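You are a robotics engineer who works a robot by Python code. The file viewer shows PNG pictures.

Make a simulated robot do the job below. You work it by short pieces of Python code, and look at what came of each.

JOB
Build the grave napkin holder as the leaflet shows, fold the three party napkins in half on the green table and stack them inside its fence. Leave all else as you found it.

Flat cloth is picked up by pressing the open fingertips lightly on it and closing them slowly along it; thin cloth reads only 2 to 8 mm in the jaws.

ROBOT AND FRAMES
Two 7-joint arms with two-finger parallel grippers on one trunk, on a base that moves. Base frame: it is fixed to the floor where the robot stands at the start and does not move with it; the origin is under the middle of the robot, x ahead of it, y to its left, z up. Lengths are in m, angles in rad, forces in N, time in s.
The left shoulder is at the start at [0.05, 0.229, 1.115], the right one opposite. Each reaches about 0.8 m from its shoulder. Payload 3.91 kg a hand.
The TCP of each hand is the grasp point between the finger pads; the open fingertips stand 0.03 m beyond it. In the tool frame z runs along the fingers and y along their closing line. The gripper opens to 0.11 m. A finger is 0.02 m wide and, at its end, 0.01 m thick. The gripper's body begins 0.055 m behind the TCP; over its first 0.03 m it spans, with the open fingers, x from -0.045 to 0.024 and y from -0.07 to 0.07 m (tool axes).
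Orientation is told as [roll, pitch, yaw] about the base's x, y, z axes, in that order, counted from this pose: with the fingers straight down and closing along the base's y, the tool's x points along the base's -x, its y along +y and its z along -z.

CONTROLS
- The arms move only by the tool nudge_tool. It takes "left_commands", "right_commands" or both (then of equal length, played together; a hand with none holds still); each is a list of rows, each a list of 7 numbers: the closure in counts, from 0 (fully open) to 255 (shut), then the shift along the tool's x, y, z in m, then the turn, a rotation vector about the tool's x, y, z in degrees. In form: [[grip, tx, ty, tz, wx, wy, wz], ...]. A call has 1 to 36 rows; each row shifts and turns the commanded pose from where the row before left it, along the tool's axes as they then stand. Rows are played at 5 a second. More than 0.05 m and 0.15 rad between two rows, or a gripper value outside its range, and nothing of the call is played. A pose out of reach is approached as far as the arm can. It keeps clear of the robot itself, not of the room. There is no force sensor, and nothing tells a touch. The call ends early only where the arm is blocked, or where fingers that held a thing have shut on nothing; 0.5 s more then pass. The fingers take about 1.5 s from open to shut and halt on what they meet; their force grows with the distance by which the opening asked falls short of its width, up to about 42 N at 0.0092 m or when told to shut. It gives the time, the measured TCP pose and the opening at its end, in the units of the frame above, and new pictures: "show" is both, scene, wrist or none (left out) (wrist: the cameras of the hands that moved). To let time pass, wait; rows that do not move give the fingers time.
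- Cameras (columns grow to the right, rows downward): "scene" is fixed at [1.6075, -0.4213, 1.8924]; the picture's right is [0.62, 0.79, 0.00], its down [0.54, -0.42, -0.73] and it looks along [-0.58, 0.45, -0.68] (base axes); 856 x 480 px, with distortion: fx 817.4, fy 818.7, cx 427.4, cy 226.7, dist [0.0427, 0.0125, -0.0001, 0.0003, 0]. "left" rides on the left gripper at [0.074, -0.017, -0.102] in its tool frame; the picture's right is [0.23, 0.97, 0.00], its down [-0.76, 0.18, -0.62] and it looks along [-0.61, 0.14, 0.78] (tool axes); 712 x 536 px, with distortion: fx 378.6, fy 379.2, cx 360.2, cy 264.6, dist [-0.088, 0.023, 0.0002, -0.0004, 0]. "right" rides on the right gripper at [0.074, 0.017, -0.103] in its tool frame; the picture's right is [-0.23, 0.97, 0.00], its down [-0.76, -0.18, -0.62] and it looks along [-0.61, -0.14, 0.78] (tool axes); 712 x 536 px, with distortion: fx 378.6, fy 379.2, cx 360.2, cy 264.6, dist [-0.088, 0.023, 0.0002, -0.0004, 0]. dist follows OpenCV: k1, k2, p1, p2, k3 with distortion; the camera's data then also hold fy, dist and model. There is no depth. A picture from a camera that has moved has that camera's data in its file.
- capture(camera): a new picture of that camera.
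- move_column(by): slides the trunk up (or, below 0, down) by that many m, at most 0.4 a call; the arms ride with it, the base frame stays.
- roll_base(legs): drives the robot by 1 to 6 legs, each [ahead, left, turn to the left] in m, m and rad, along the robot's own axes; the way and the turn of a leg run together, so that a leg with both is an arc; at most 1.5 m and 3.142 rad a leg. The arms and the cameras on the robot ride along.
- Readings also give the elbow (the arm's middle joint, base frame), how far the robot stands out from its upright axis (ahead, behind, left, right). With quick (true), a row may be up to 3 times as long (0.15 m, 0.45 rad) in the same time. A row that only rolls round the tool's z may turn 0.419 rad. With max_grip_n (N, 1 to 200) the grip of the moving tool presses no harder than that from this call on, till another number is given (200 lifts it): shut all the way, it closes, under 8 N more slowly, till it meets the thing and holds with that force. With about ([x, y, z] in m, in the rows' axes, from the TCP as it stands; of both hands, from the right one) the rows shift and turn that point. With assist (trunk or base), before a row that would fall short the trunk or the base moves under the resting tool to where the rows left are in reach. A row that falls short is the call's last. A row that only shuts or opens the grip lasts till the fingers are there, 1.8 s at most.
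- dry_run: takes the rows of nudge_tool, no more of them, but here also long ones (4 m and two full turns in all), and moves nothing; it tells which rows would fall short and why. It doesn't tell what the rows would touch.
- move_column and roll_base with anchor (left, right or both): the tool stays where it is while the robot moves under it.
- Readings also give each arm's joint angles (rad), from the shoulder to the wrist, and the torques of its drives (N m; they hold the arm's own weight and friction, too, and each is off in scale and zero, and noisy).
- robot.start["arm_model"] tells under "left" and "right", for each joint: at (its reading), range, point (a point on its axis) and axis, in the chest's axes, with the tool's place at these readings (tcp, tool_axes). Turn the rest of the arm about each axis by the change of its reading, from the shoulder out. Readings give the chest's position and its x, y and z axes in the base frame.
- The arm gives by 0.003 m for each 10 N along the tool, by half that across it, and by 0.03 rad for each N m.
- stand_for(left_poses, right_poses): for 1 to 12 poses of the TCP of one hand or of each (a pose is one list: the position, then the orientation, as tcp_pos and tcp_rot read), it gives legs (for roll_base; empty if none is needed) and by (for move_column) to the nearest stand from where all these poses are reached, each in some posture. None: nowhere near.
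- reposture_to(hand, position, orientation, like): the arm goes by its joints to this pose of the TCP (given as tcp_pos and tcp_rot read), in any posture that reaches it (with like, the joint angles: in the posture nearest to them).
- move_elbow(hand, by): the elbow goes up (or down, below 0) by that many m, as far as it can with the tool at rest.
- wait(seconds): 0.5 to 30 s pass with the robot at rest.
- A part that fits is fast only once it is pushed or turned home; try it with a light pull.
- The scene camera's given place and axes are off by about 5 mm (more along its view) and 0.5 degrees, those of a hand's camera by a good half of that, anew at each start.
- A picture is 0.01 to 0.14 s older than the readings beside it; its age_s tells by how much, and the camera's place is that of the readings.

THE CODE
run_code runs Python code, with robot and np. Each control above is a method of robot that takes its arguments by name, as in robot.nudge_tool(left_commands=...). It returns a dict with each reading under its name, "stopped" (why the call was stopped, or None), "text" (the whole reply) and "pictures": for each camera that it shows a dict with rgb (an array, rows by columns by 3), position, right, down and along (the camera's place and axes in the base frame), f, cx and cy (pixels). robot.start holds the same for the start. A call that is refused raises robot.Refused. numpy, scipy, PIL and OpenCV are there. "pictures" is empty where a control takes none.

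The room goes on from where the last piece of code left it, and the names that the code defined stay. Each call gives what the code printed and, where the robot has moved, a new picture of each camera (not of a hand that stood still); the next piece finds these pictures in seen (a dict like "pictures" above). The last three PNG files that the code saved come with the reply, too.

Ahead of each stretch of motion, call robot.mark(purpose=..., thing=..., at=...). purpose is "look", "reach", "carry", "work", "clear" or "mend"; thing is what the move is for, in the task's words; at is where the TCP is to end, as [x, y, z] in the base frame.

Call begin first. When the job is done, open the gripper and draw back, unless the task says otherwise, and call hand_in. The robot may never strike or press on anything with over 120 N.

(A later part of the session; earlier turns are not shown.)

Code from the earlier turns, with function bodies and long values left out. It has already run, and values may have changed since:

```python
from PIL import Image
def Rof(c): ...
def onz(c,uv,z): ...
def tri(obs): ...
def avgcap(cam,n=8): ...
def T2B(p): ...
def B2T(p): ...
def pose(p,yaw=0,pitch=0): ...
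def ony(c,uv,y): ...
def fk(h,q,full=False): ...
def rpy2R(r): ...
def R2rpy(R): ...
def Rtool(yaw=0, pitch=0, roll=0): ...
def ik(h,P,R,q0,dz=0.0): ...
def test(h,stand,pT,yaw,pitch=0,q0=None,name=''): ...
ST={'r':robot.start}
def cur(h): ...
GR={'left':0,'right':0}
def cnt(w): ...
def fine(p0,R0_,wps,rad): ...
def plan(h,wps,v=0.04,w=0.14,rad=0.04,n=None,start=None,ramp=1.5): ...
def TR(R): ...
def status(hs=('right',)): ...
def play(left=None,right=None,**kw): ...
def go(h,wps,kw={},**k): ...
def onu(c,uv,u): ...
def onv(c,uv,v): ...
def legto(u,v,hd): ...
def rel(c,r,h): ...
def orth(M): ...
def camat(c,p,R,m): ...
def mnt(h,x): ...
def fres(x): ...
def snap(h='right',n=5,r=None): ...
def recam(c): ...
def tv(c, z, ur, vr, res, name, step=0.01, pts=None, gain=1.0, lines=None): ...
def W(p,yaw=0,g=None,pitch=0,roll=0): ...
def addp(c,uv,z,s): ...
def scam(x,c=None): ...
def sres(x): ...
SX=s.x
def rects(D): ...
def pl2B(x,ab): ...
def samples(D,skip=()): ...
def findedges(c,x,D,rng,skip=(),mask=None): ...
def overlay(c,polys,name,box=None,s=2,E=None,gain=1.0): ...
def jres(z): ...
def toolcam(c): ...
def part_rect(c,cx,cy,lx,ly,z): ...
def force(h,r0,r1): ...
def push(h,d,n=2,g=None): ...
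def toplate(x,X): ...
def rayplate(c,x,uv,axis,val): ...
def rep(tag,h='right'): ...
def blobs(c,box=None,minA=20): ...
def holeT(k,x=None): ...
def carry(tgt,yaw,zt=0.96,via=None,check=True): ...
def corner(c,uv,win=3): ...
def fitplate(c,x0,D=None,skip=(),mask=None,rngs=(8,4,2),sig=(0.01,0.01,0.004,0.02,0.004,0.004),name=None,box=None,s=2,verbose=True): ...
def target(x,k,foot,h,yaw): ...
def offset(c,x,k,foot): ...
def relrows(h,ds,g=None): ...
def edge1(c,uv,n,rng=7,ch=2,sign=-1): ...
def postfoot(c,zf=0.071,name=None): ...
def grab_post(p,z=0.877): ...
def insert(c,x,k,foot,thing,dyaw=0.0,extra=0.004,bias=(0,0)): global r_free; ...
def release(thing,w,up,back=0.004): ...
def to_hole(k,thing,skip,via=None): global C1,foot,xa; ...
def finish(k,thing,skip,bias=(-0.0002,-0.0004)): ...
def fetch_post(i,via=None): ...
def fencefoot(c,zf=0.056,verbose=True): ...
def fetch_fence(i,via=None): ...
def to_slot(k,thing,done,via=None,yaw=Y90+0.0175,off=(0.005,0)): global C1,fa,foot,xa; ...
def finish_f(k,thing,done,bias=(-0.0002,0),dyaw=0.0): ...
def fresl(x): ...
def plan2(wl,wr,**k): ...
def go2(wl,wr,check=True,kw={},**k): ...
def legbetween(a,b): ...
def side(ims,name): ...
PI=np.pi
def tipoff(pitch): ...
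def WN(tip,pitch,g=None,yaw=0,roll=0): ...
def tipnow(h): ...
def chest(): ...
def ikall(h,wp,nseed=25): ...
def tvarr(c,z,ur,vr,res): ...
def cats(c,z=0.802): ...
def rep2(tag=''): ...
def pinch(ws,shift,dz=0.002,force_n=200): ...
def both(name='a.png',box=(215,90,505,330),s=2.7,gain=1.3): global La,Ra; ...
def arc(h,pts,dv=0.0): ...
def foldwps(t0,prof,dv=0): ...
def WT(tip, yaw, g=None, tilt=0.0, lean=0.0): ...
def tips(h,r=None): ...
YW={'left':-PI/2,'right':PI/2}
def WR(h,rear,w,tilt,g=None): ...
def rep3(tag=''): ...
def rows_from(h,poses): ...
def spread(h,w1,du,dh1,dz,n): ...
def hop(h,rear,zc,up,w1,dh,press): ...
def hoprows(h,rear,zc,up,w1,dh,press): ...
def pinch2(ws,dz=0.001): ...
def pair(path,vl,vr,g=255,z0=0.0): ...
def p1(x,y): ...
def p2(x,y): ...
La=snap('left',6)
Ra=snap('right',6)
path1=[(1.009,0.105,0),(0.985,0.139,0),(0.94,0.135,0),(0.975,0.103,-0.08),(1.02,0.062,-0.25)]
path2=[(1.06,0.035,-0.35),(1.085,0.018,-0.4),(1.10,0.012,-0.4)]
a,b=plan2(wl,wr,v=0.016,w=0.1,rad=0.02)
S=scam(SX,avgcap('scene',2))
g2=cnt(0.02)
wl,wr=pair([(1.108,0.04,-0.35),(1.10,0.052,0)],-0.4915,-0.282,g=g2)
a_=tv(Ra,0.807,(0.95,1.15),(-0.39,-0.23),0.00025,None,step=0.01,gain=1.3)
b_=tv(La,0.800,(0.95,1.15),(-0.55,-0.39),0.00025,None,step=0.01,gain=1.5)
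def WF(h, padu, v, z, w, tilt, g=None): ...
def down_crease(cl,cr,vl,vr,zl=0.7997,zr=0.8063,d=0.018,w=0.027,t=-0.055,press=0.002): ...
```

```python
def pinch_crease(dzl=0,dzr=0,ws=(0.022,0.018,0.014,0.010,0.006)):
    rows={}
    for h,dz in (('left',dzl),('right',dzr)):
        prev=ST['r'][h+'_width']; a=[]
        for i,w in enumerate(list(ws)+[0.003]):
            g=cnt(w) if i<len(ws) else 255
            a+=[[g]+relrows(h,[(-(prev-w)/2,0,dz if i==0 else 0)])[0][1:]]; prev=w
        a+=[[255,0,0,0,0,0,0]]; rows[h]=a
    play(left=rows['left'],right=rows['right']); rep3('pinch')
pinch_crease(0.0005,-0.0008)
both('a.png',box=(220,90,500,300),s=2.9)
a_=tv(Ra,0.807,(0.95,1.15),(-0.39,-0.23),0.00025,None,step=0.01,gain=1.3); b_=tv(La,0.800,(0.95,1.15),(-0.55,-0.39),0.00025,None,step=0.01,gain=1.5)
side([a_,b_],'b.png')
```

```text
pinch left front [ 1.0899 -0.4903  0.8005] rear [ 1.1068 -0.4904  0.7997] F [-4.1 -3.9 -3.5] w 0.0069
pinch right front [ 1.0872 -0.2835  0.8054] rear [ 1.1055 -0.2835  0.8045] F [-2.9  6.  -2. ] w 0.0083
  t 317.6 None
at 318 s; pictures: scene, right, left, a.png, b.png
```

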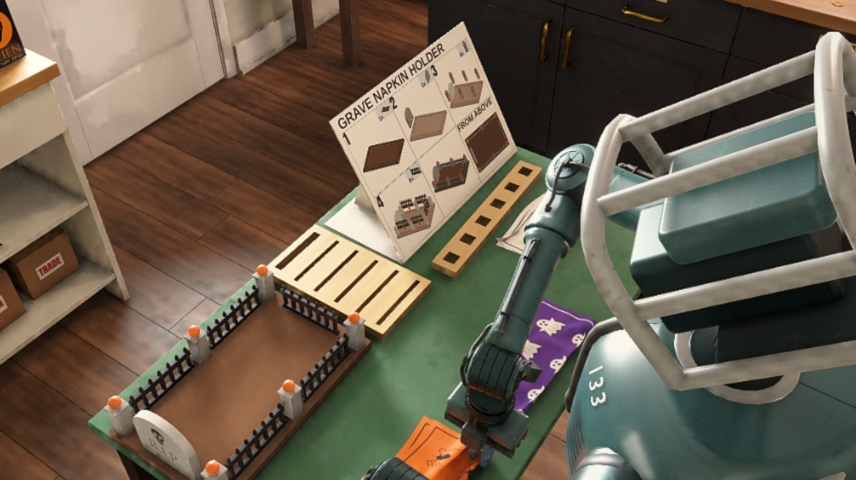

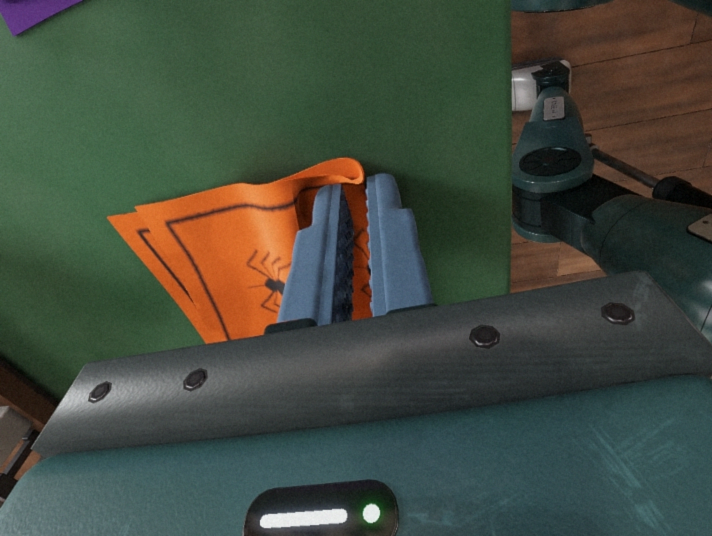

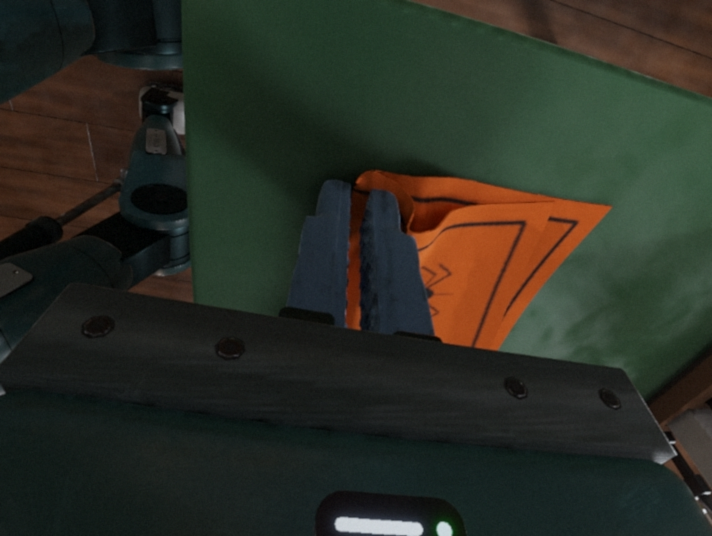

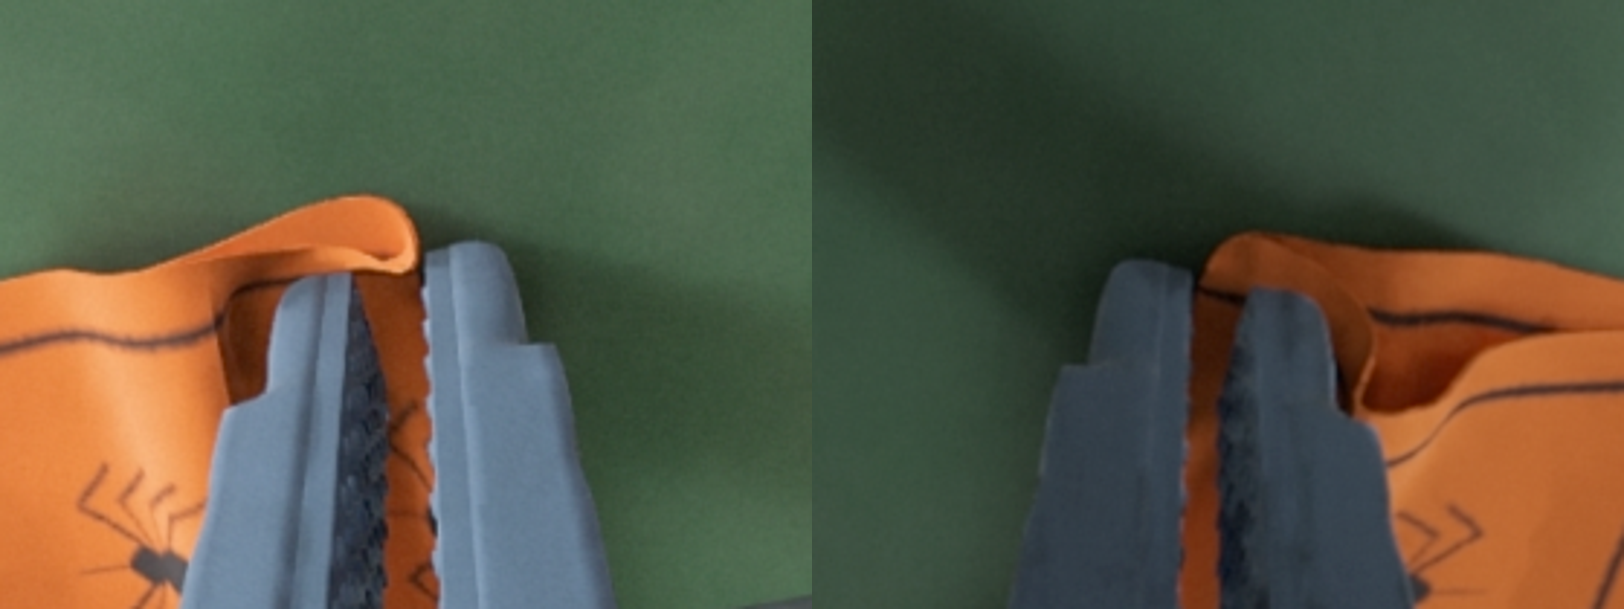

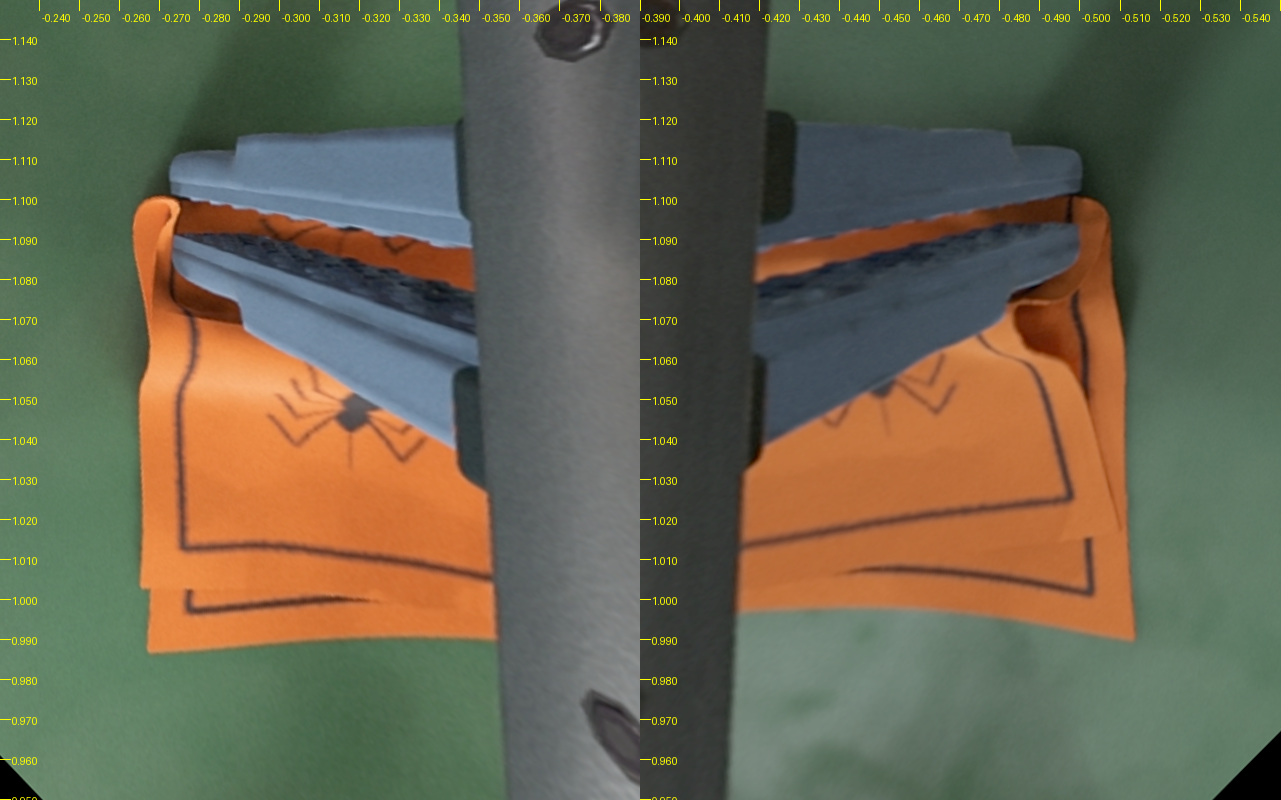

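```python
robot.mark(purpose='carry',thing='folded orange party napkin',at=list(map(float,T2B([0.785,-0.278,0.87]))))
wl,wr=pair([(1.09,0.03,-0.055),(1.06,0.075,-0.055)],-0.491,-0.2825)
go2(wl,wr,v=0.012,w=0.1,rad=0.015); rep3('lift')
both('a.png',box=(180,60,540,330),s=2.2)
S=scam(SX,avgcap('scene',2)); Image.fromarray(S['rgb']).crop((300,300,560,480)).resize((1300,900),Image.BICUBIC).save('c.png')
```

```text
9 every row is in reach
STOP stopped in row 5 (right hand): the held thing left the tool; the commanded pose is now the measured one
lift left front [ 1.0804 -0.4928  0.8317] rear [ 1.0924 -0.4928  0.831 ] F [-2.6  3.2 -2.7] w 0.002
lift right front [ 1.0768 -0.2807  0.8379] rear [ 1.0868 -0.2807  0.8374] F [-0.4  0.9  2.7] w 0.0
  t 318.8 stopped in row 5 (right hand): the held thing left the tool; the commanded pose is now the measured one
at 319 s; pictures: scene, right, left, a.png, c.png
```

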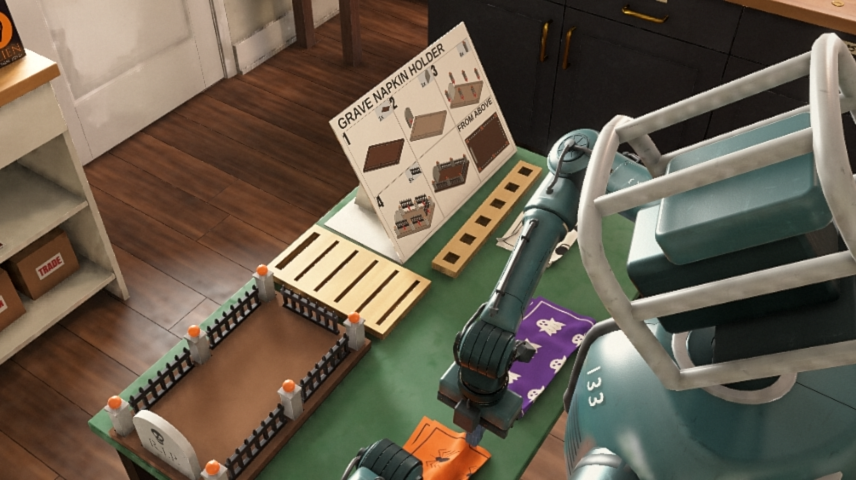

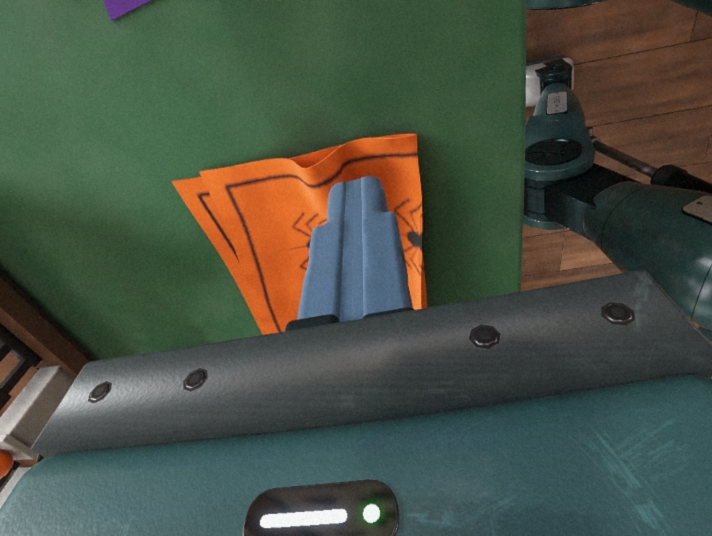

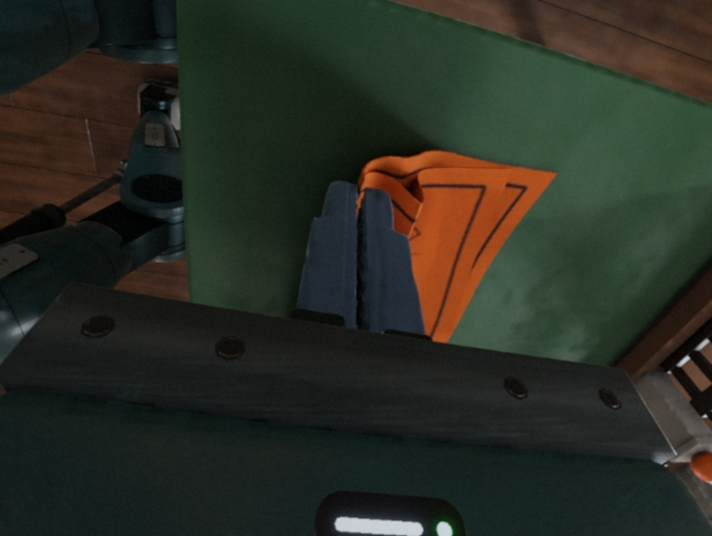

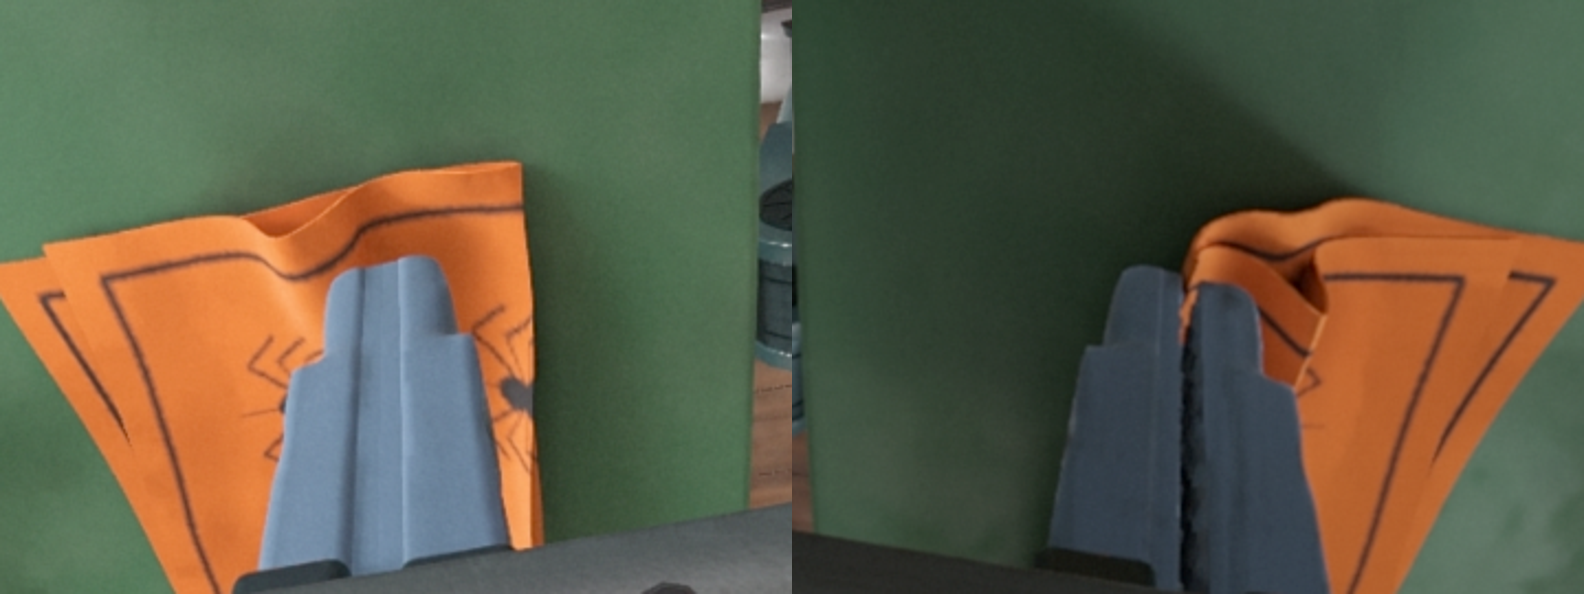

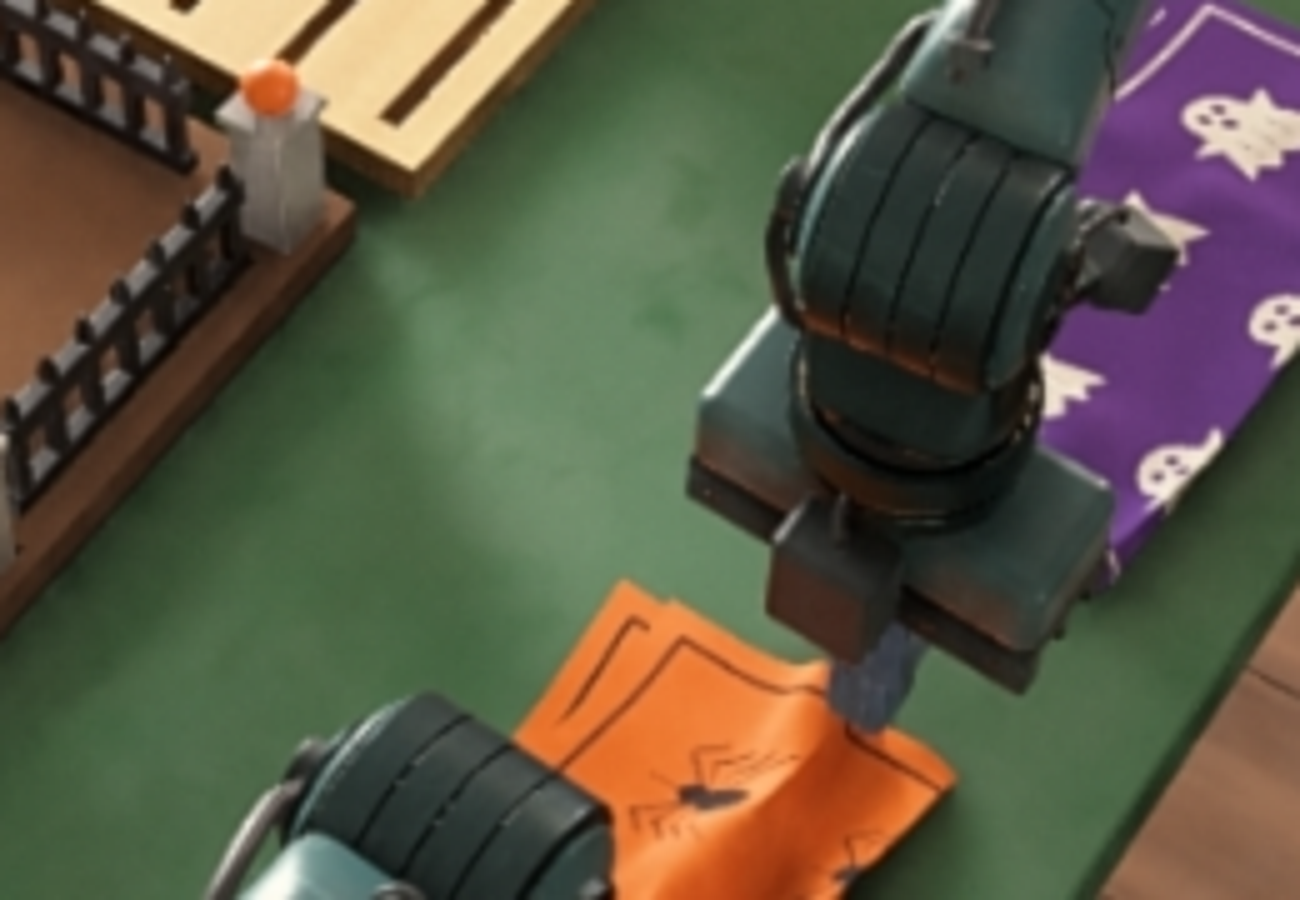

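```python
tv(Ra,0.807,(0.95,1.15),(-0.39,-0.23),0.0002,'b.png',step=0.01,gain=1.2)
R8=snap('right',8)
Image.fromarray(R8['rgb']).crop((240,110,450,240)).resize((1470,910),Image.BICUBIC).save('a.png')
```

```text
at 319 s; pictures: b.png, a.png
```

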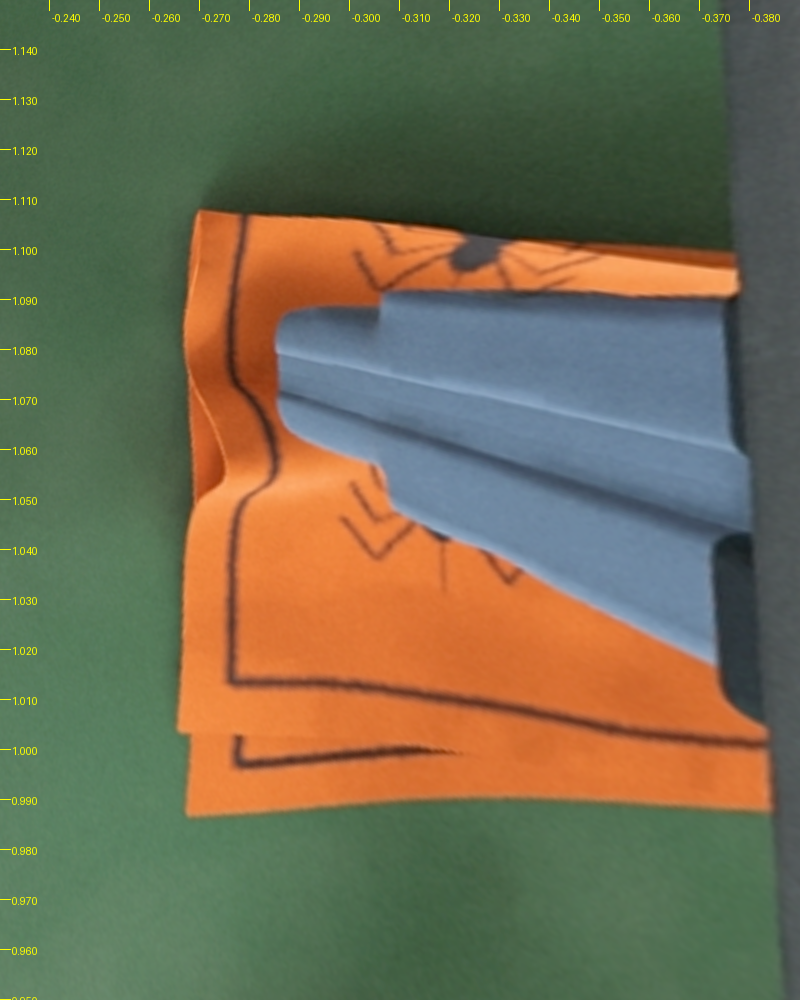

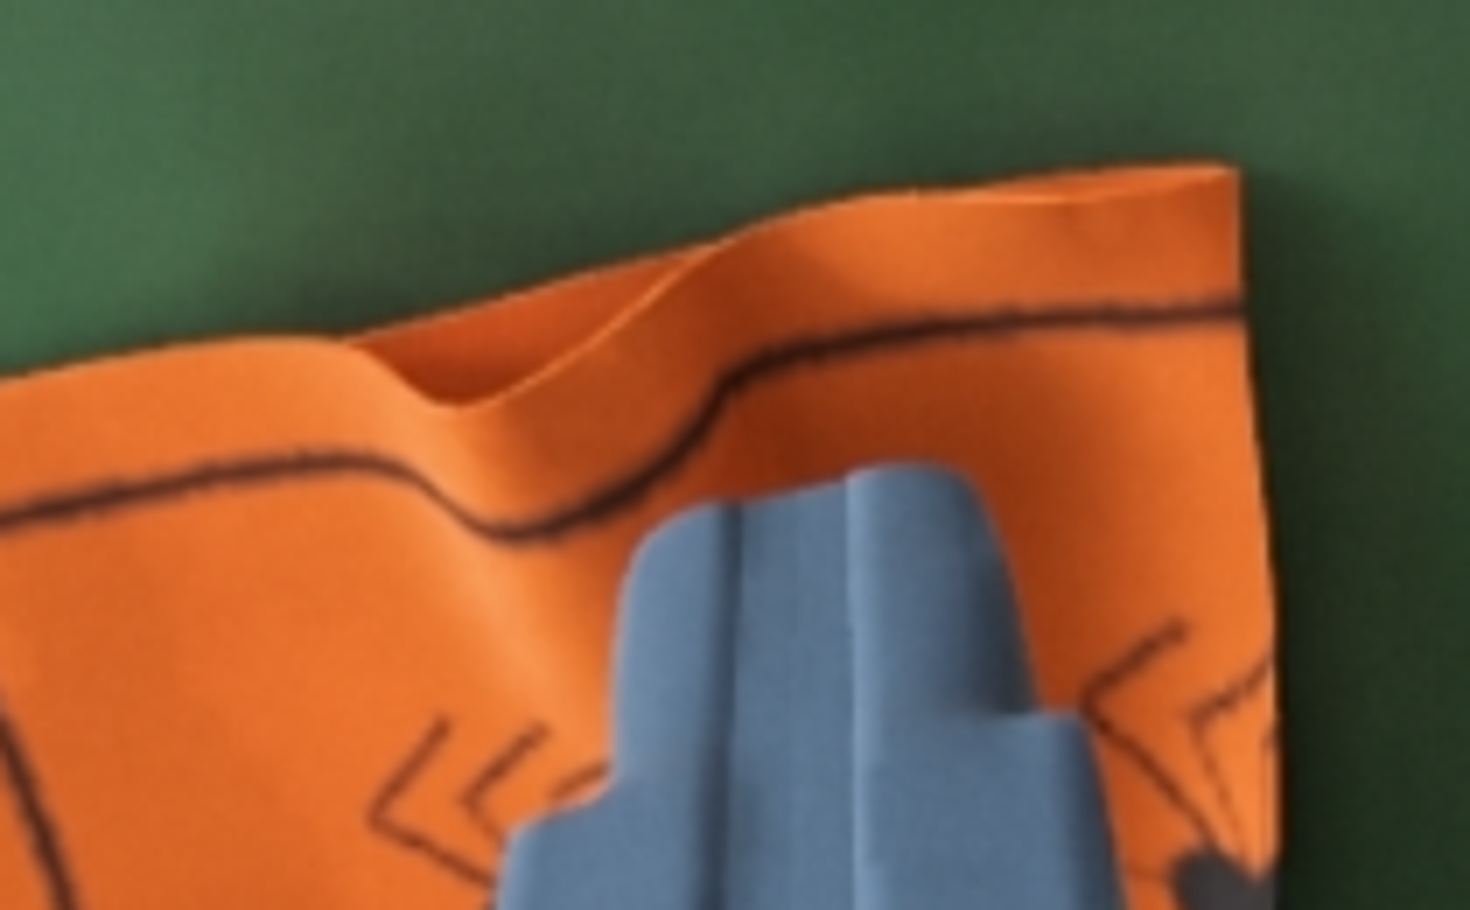

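```python
S=scam(SX,avgcap('scene',8))
ps=lambda x,y:(300+x/5-0.4,300+y/5-0.4); pr=lambda x,y:(240+x/7-0.43,110+y/7-0.43)
# offset of the scene frame from a corner lying on the table
cR=np.array([0.9868,-0.2675,0.8055]); cS=B2T(onz(S,[ps(625,580)],0.8055)[0]); print(cS,cS-cR)
S2=dict(S); S2['position']=S['position']-T2B(cS-cR)
for n,a,b in [('crease end',ps(958,778),pr(1238,167)),('hump top',ps(815,662),pr(460,407))]:
    X,e=tri([(S2,a),(R8,b)]); print(n,np.round(B2T(X),4),e)
Image.fromarray(S['rgb']).crop((410,400,510,480)).resize((1200,960),Image.BICUBIC).save('c.png')
```

```text
[ 1.0016 -0.2671  0.8055] [0.0148 0.0004 0.    ]
crease end [ 1.1091 -0.269   0.8078] [0.001, 0.001]
hump top [ 1.0591 -0.2686  0.8232] [0.0013, 0.0013]
at 319 s; pictures: c.png
```

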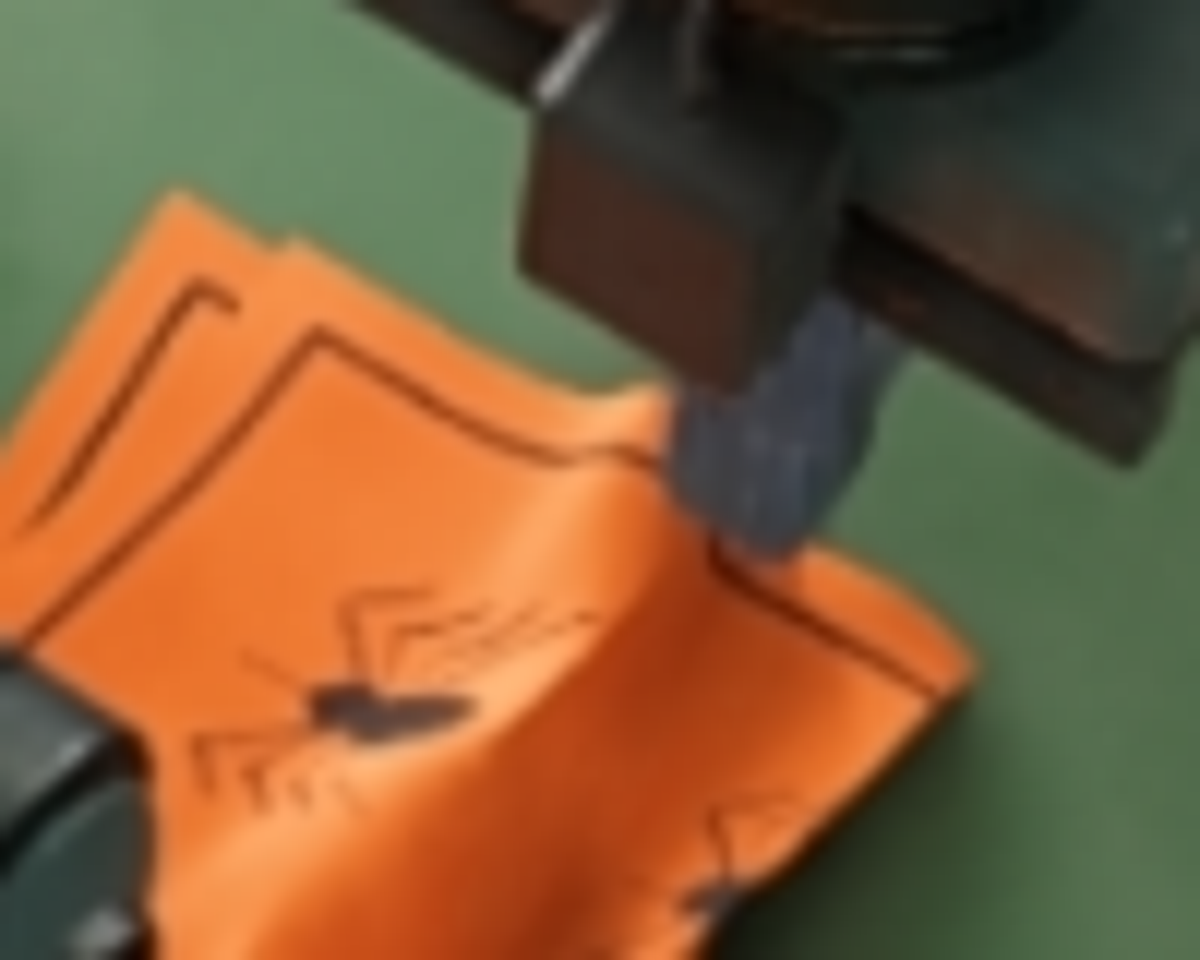

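```python
robot.mark(purpose='mend',thing='crease of the folded orange napkin, slipped from the right hand',at=list(map(float,T2B([1.095,-0.315,0.836]))))
GR['left']=255
wl=[WT((1.096,-0.4925,0.847),-PI/2,255,tilt=-0.055)]
wr=[WF('right',1.088,-0.30,0.838,0.034,-0.03),WF('right',1.085,-0.315,0.822,0.034,-0.03),WF('right',1.080,-0.315,0.811,0.034,-0.03)]
a,b=plan2(wl,wr,v=0.012,w=0.1,rad=0.008)
a+=[[255,0,0,0,0,0,0]]*2; b+=relrows('right',[(0,0,-0.004),(0,0,-0.0035)],g=cnt(0.034))
print(robot.dry_run(left_commands=a,right_commands=b)['text'])
play(left=a,right=b); rep3('down')
both('a.png',box=(220,60,500,300),s=2.9)
S=scam(SX,avgcap('scene',4)); Image.fromarray(S['rgb']).crop((410,400,510,480)).resize((1200,960),Image.BICUBIC).save('c.png')
```

```text
every row is in reach
down left front [ 1.0904 -0.4928  0.8477] rear [ 1.1023 -0.4928  0.847 ] F [-0.9  0.5 -1.8] w 0.002
down right front [ 1.0753 -0.3151  0.8051] rear [ 1.1193 -0.3151  0.8037] F [ 0.1 -0.3 -5. ] w 0.034
  t 321.0 None
at 321 s; pictures: scene, right, left, a.png, c.png
```

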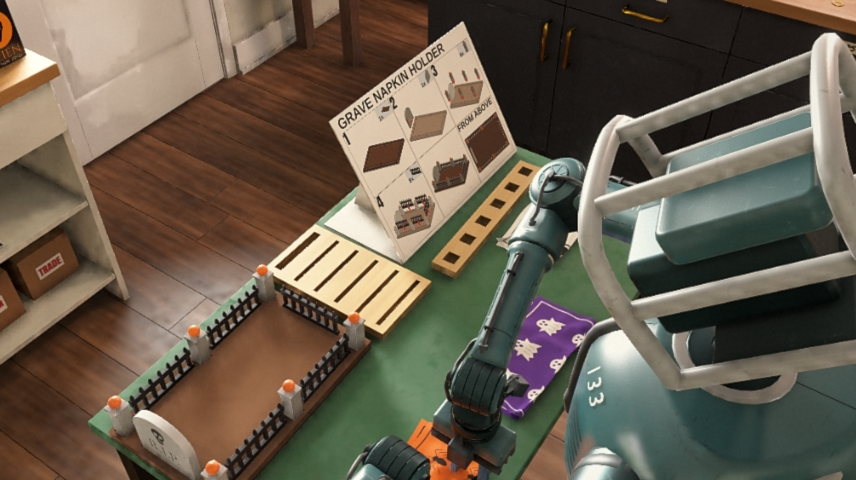

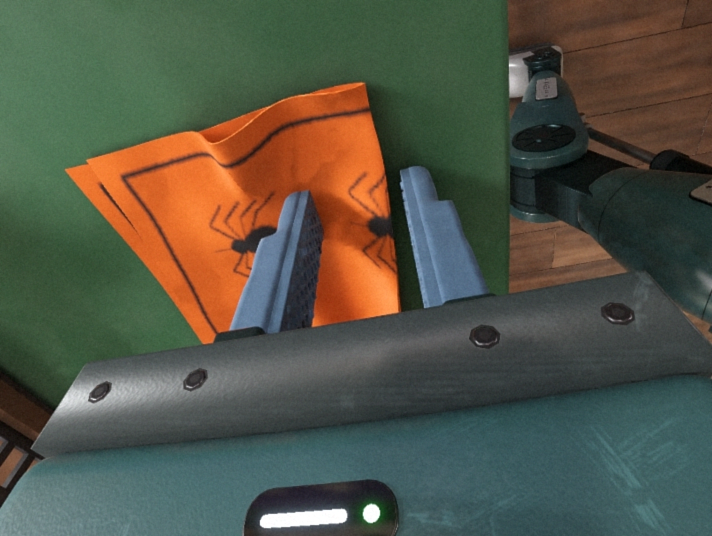

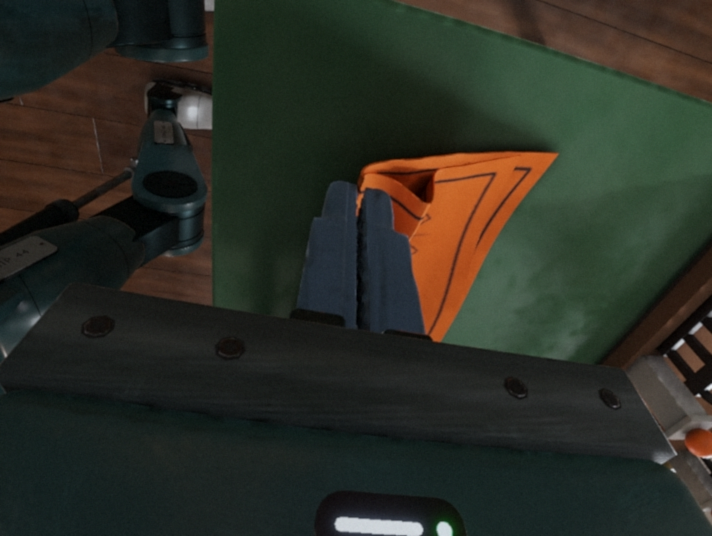

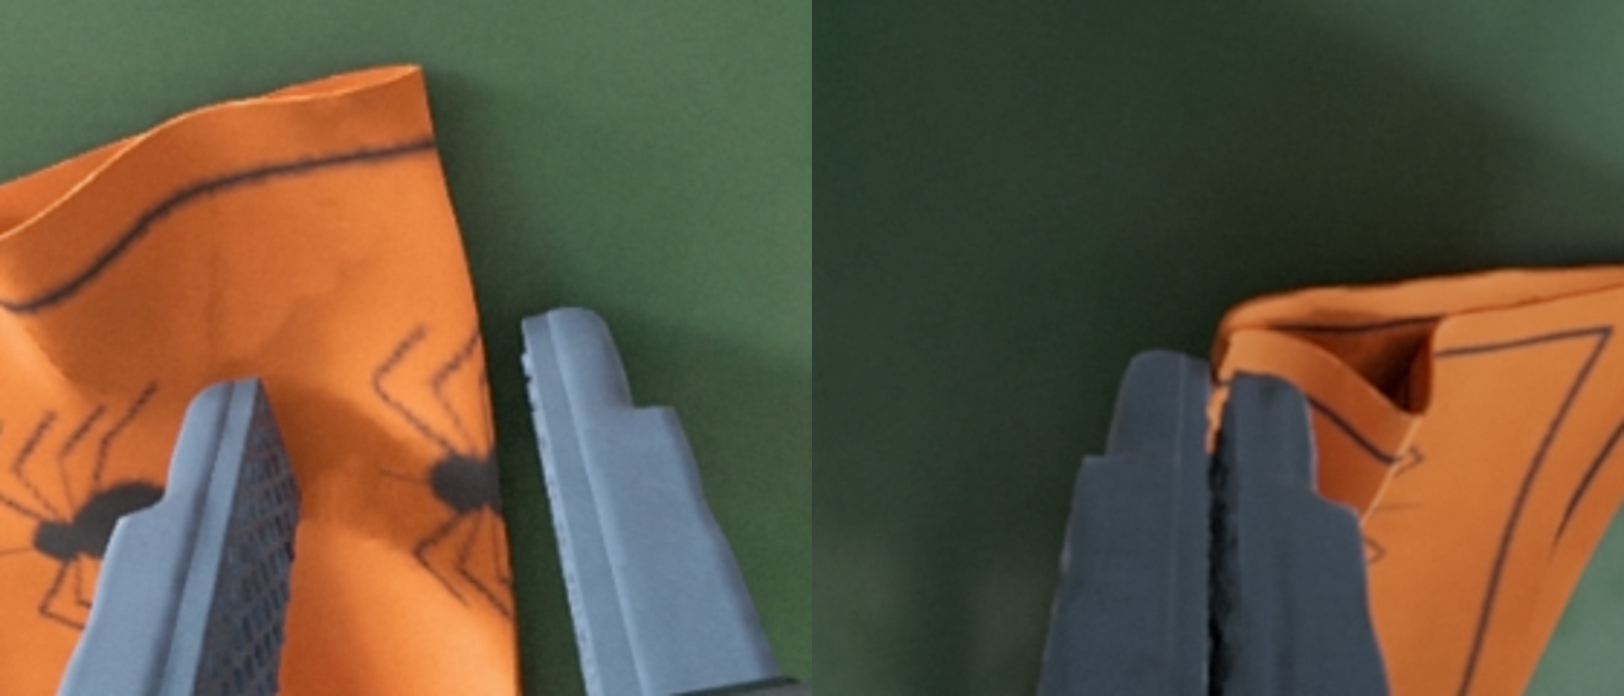

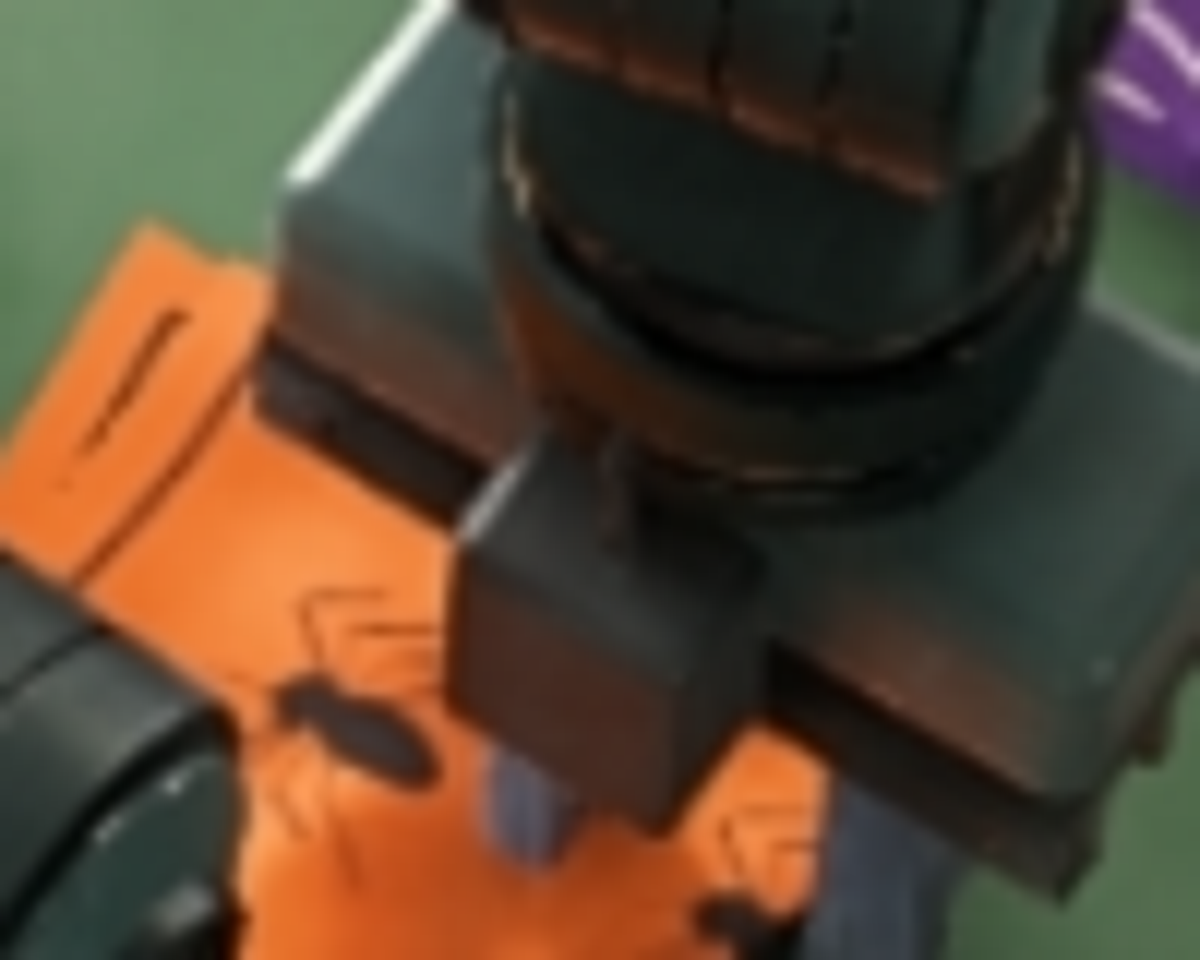

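```python
def close_steps(h,steps,dz=0.0):
    # steps: (front pad shift, rear pad shift) along u
    w=ST['r'][h+'_width']; a=[]
    for i,(df,dr) in enumerate(steps):
        w+=dr-df; a+=relrows(h,[((df+dr)/2,0,dz if i==0 else 0)],g=cnt(w))
    return a
b=close_steps('right',[(0.002,-0.003),(0.003,-0.001),(0.003,-0.001),(0,-0.004),(0,-0.004)],dz=-0.0008)
play(right=b); rep3('part')
Ra=snap('right',5); Image.fromarray(Ra['rgb']).crop((220,60,500,300)).resize((1120,960),Image.BICUBIC).save('a.png')
S=scam(SX,avgcap('scene',4)); Image.fromarray(S['rgb']).crop((410,400,510,480)).resize((1200,960),Image.BICUBIC).save('c.png')
```

```text
part left front [ 1.0903 -0.4929  0.8475] rear [ 1.1023 -0.4929  0.8468] F [-1.3  0.6 -1.1] w 0.002
part right front [ 1.0841 -0.3154  0.8049] rear [ 1.107  -0.3154  0.8042] F [-0.7  1.6 -2.7] w 0.0129
  t 322.7 None
at 323 s; pictures: scene, right, a.png, c.png
```

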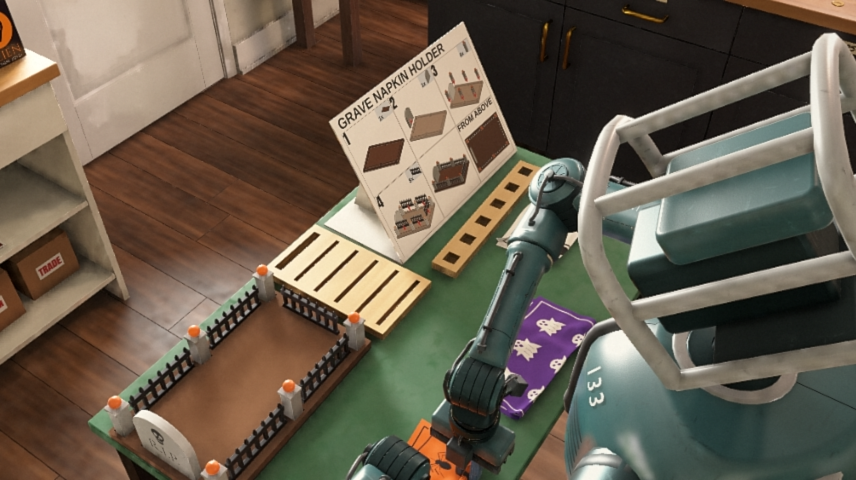

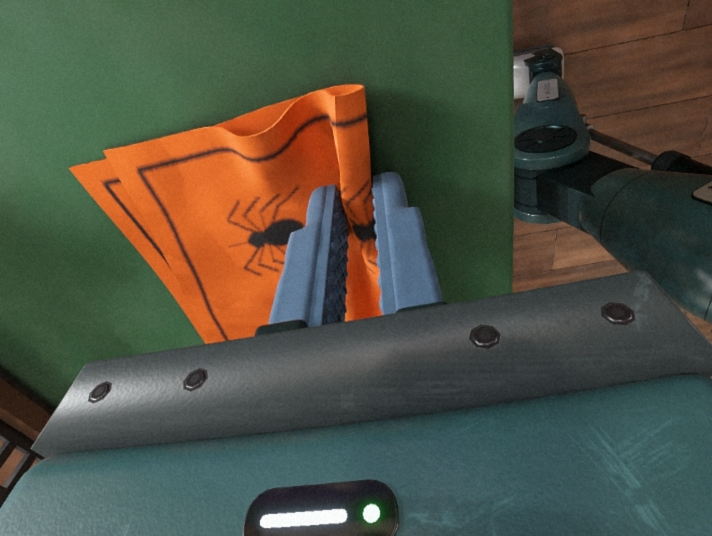

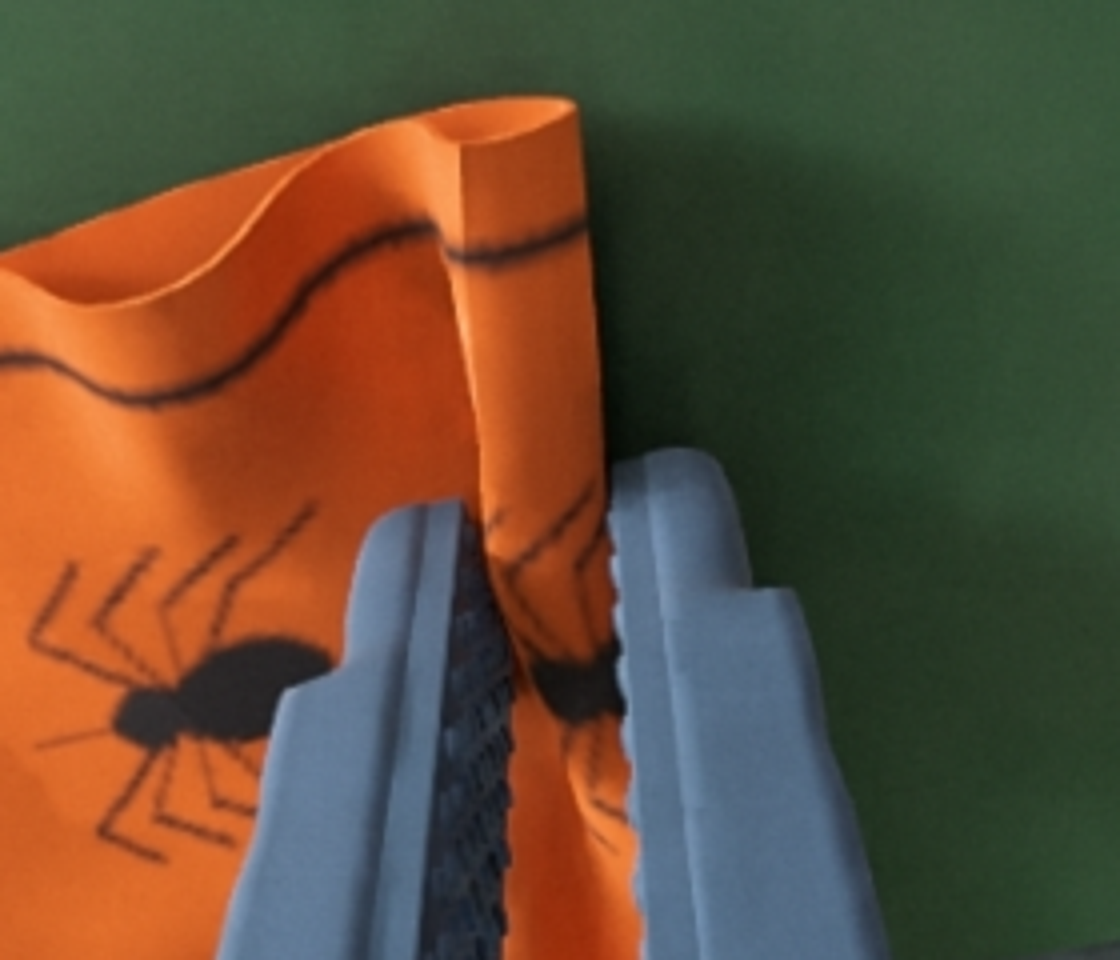

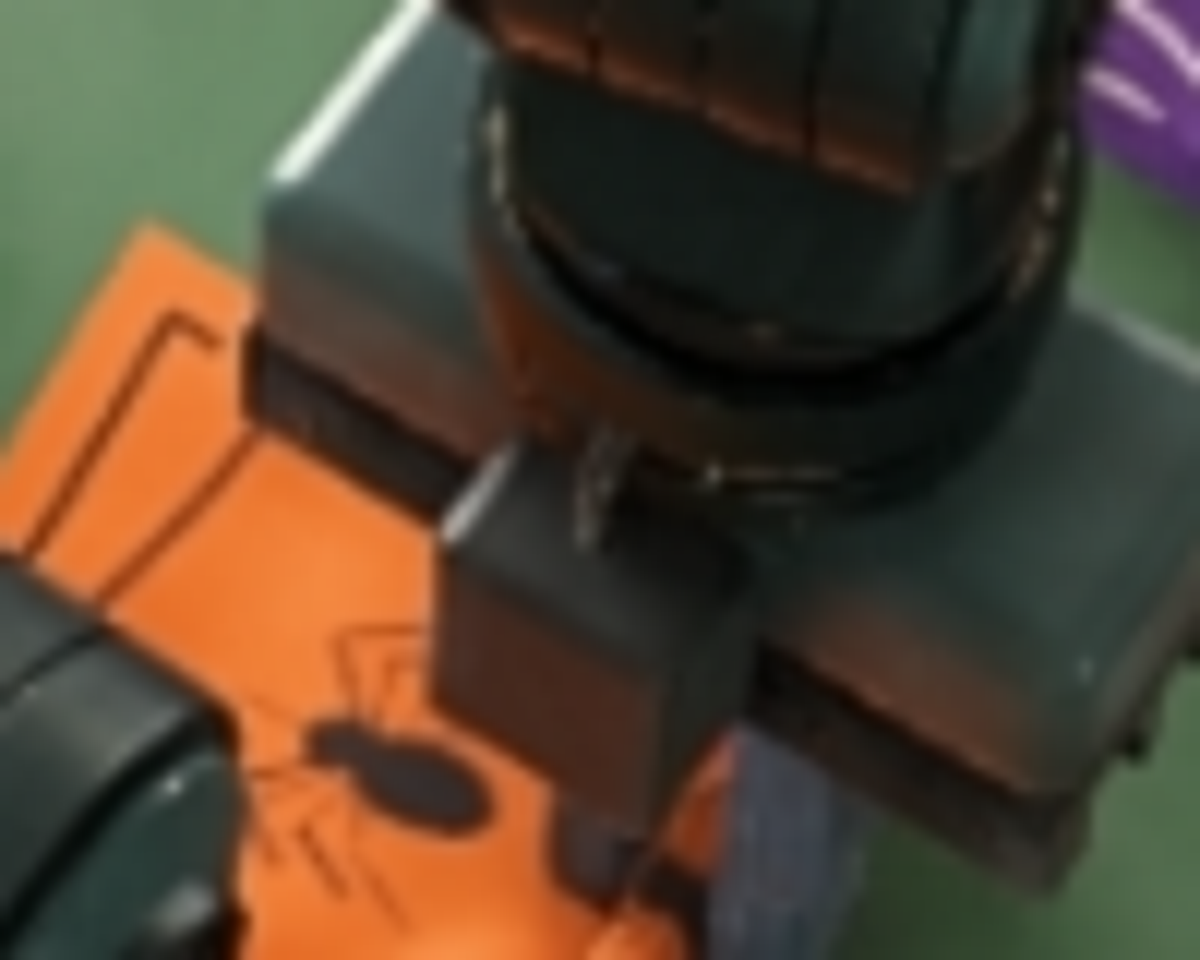

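```python
b=close_steps('right',[(0,-0.004),(0,-0.004)])+relrows('right',[(-0.0012,0,0)],g=255)+[[255,0,0,0,0,0,0]]
play(right=b); rep3('pinch')
Ra=snap('right',3); Image.fromarray(Ra['rgb']).crop((220,60,500,300)).resize((840,720),Image.BICUBIC).save('b.png')
if ST['r']['right_width']<0.005:
    robot.mark(purpose='carry',thing='folded orange party napkin',at=list(map(float,T2B([0.785,-0.305,0.87]))))
    wl=[WT((1.094,-0.492,0.86),-PI/2,255,tilt=-0.055),WT((1.06,-0.4925,0.925),-PI/2,255,tilt=-0.055),WT((1.03,-0.4925,0.945),-PI/2,255,tilt=-0.055)]
    wr=[WT((1.088,-0.317,0.845),PI/2,255,tilt=-0.04),WT((1.056,-0.315,0.932),PI/2,255,tilt=-0.055),WT((1.026,-0.315,0.952),PI/2,255,tilt=-0.055)]
    go2(wl,wr,v=0.016,w=0.1,rad=0.02); rep3('lift')
    both('a.png',box=(180,60,540,330),s=2.2)
    S=scam(SX,avgcap('scene',2)); Image.fromarray(S['rgb']).crop((300,300,560,480)).resize((1300,900),Image.BICUBIC).save('c.png')
```

```text
pinch left front [ 1.0906 -0.4928  0.8476] rear [ 1.1026 -0.4928  0.8469] F [-1.   0.3 -0.7] w 0.002
pinch right front [ 1.0838 -0.316   0.805 ] rear [ 1.1024 -0.3159  0.8046] F [-4.4  1.6 -3.7] w 0.0086
  t 323.6 None
at 324 s; pictures: scene, right, b.png
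```

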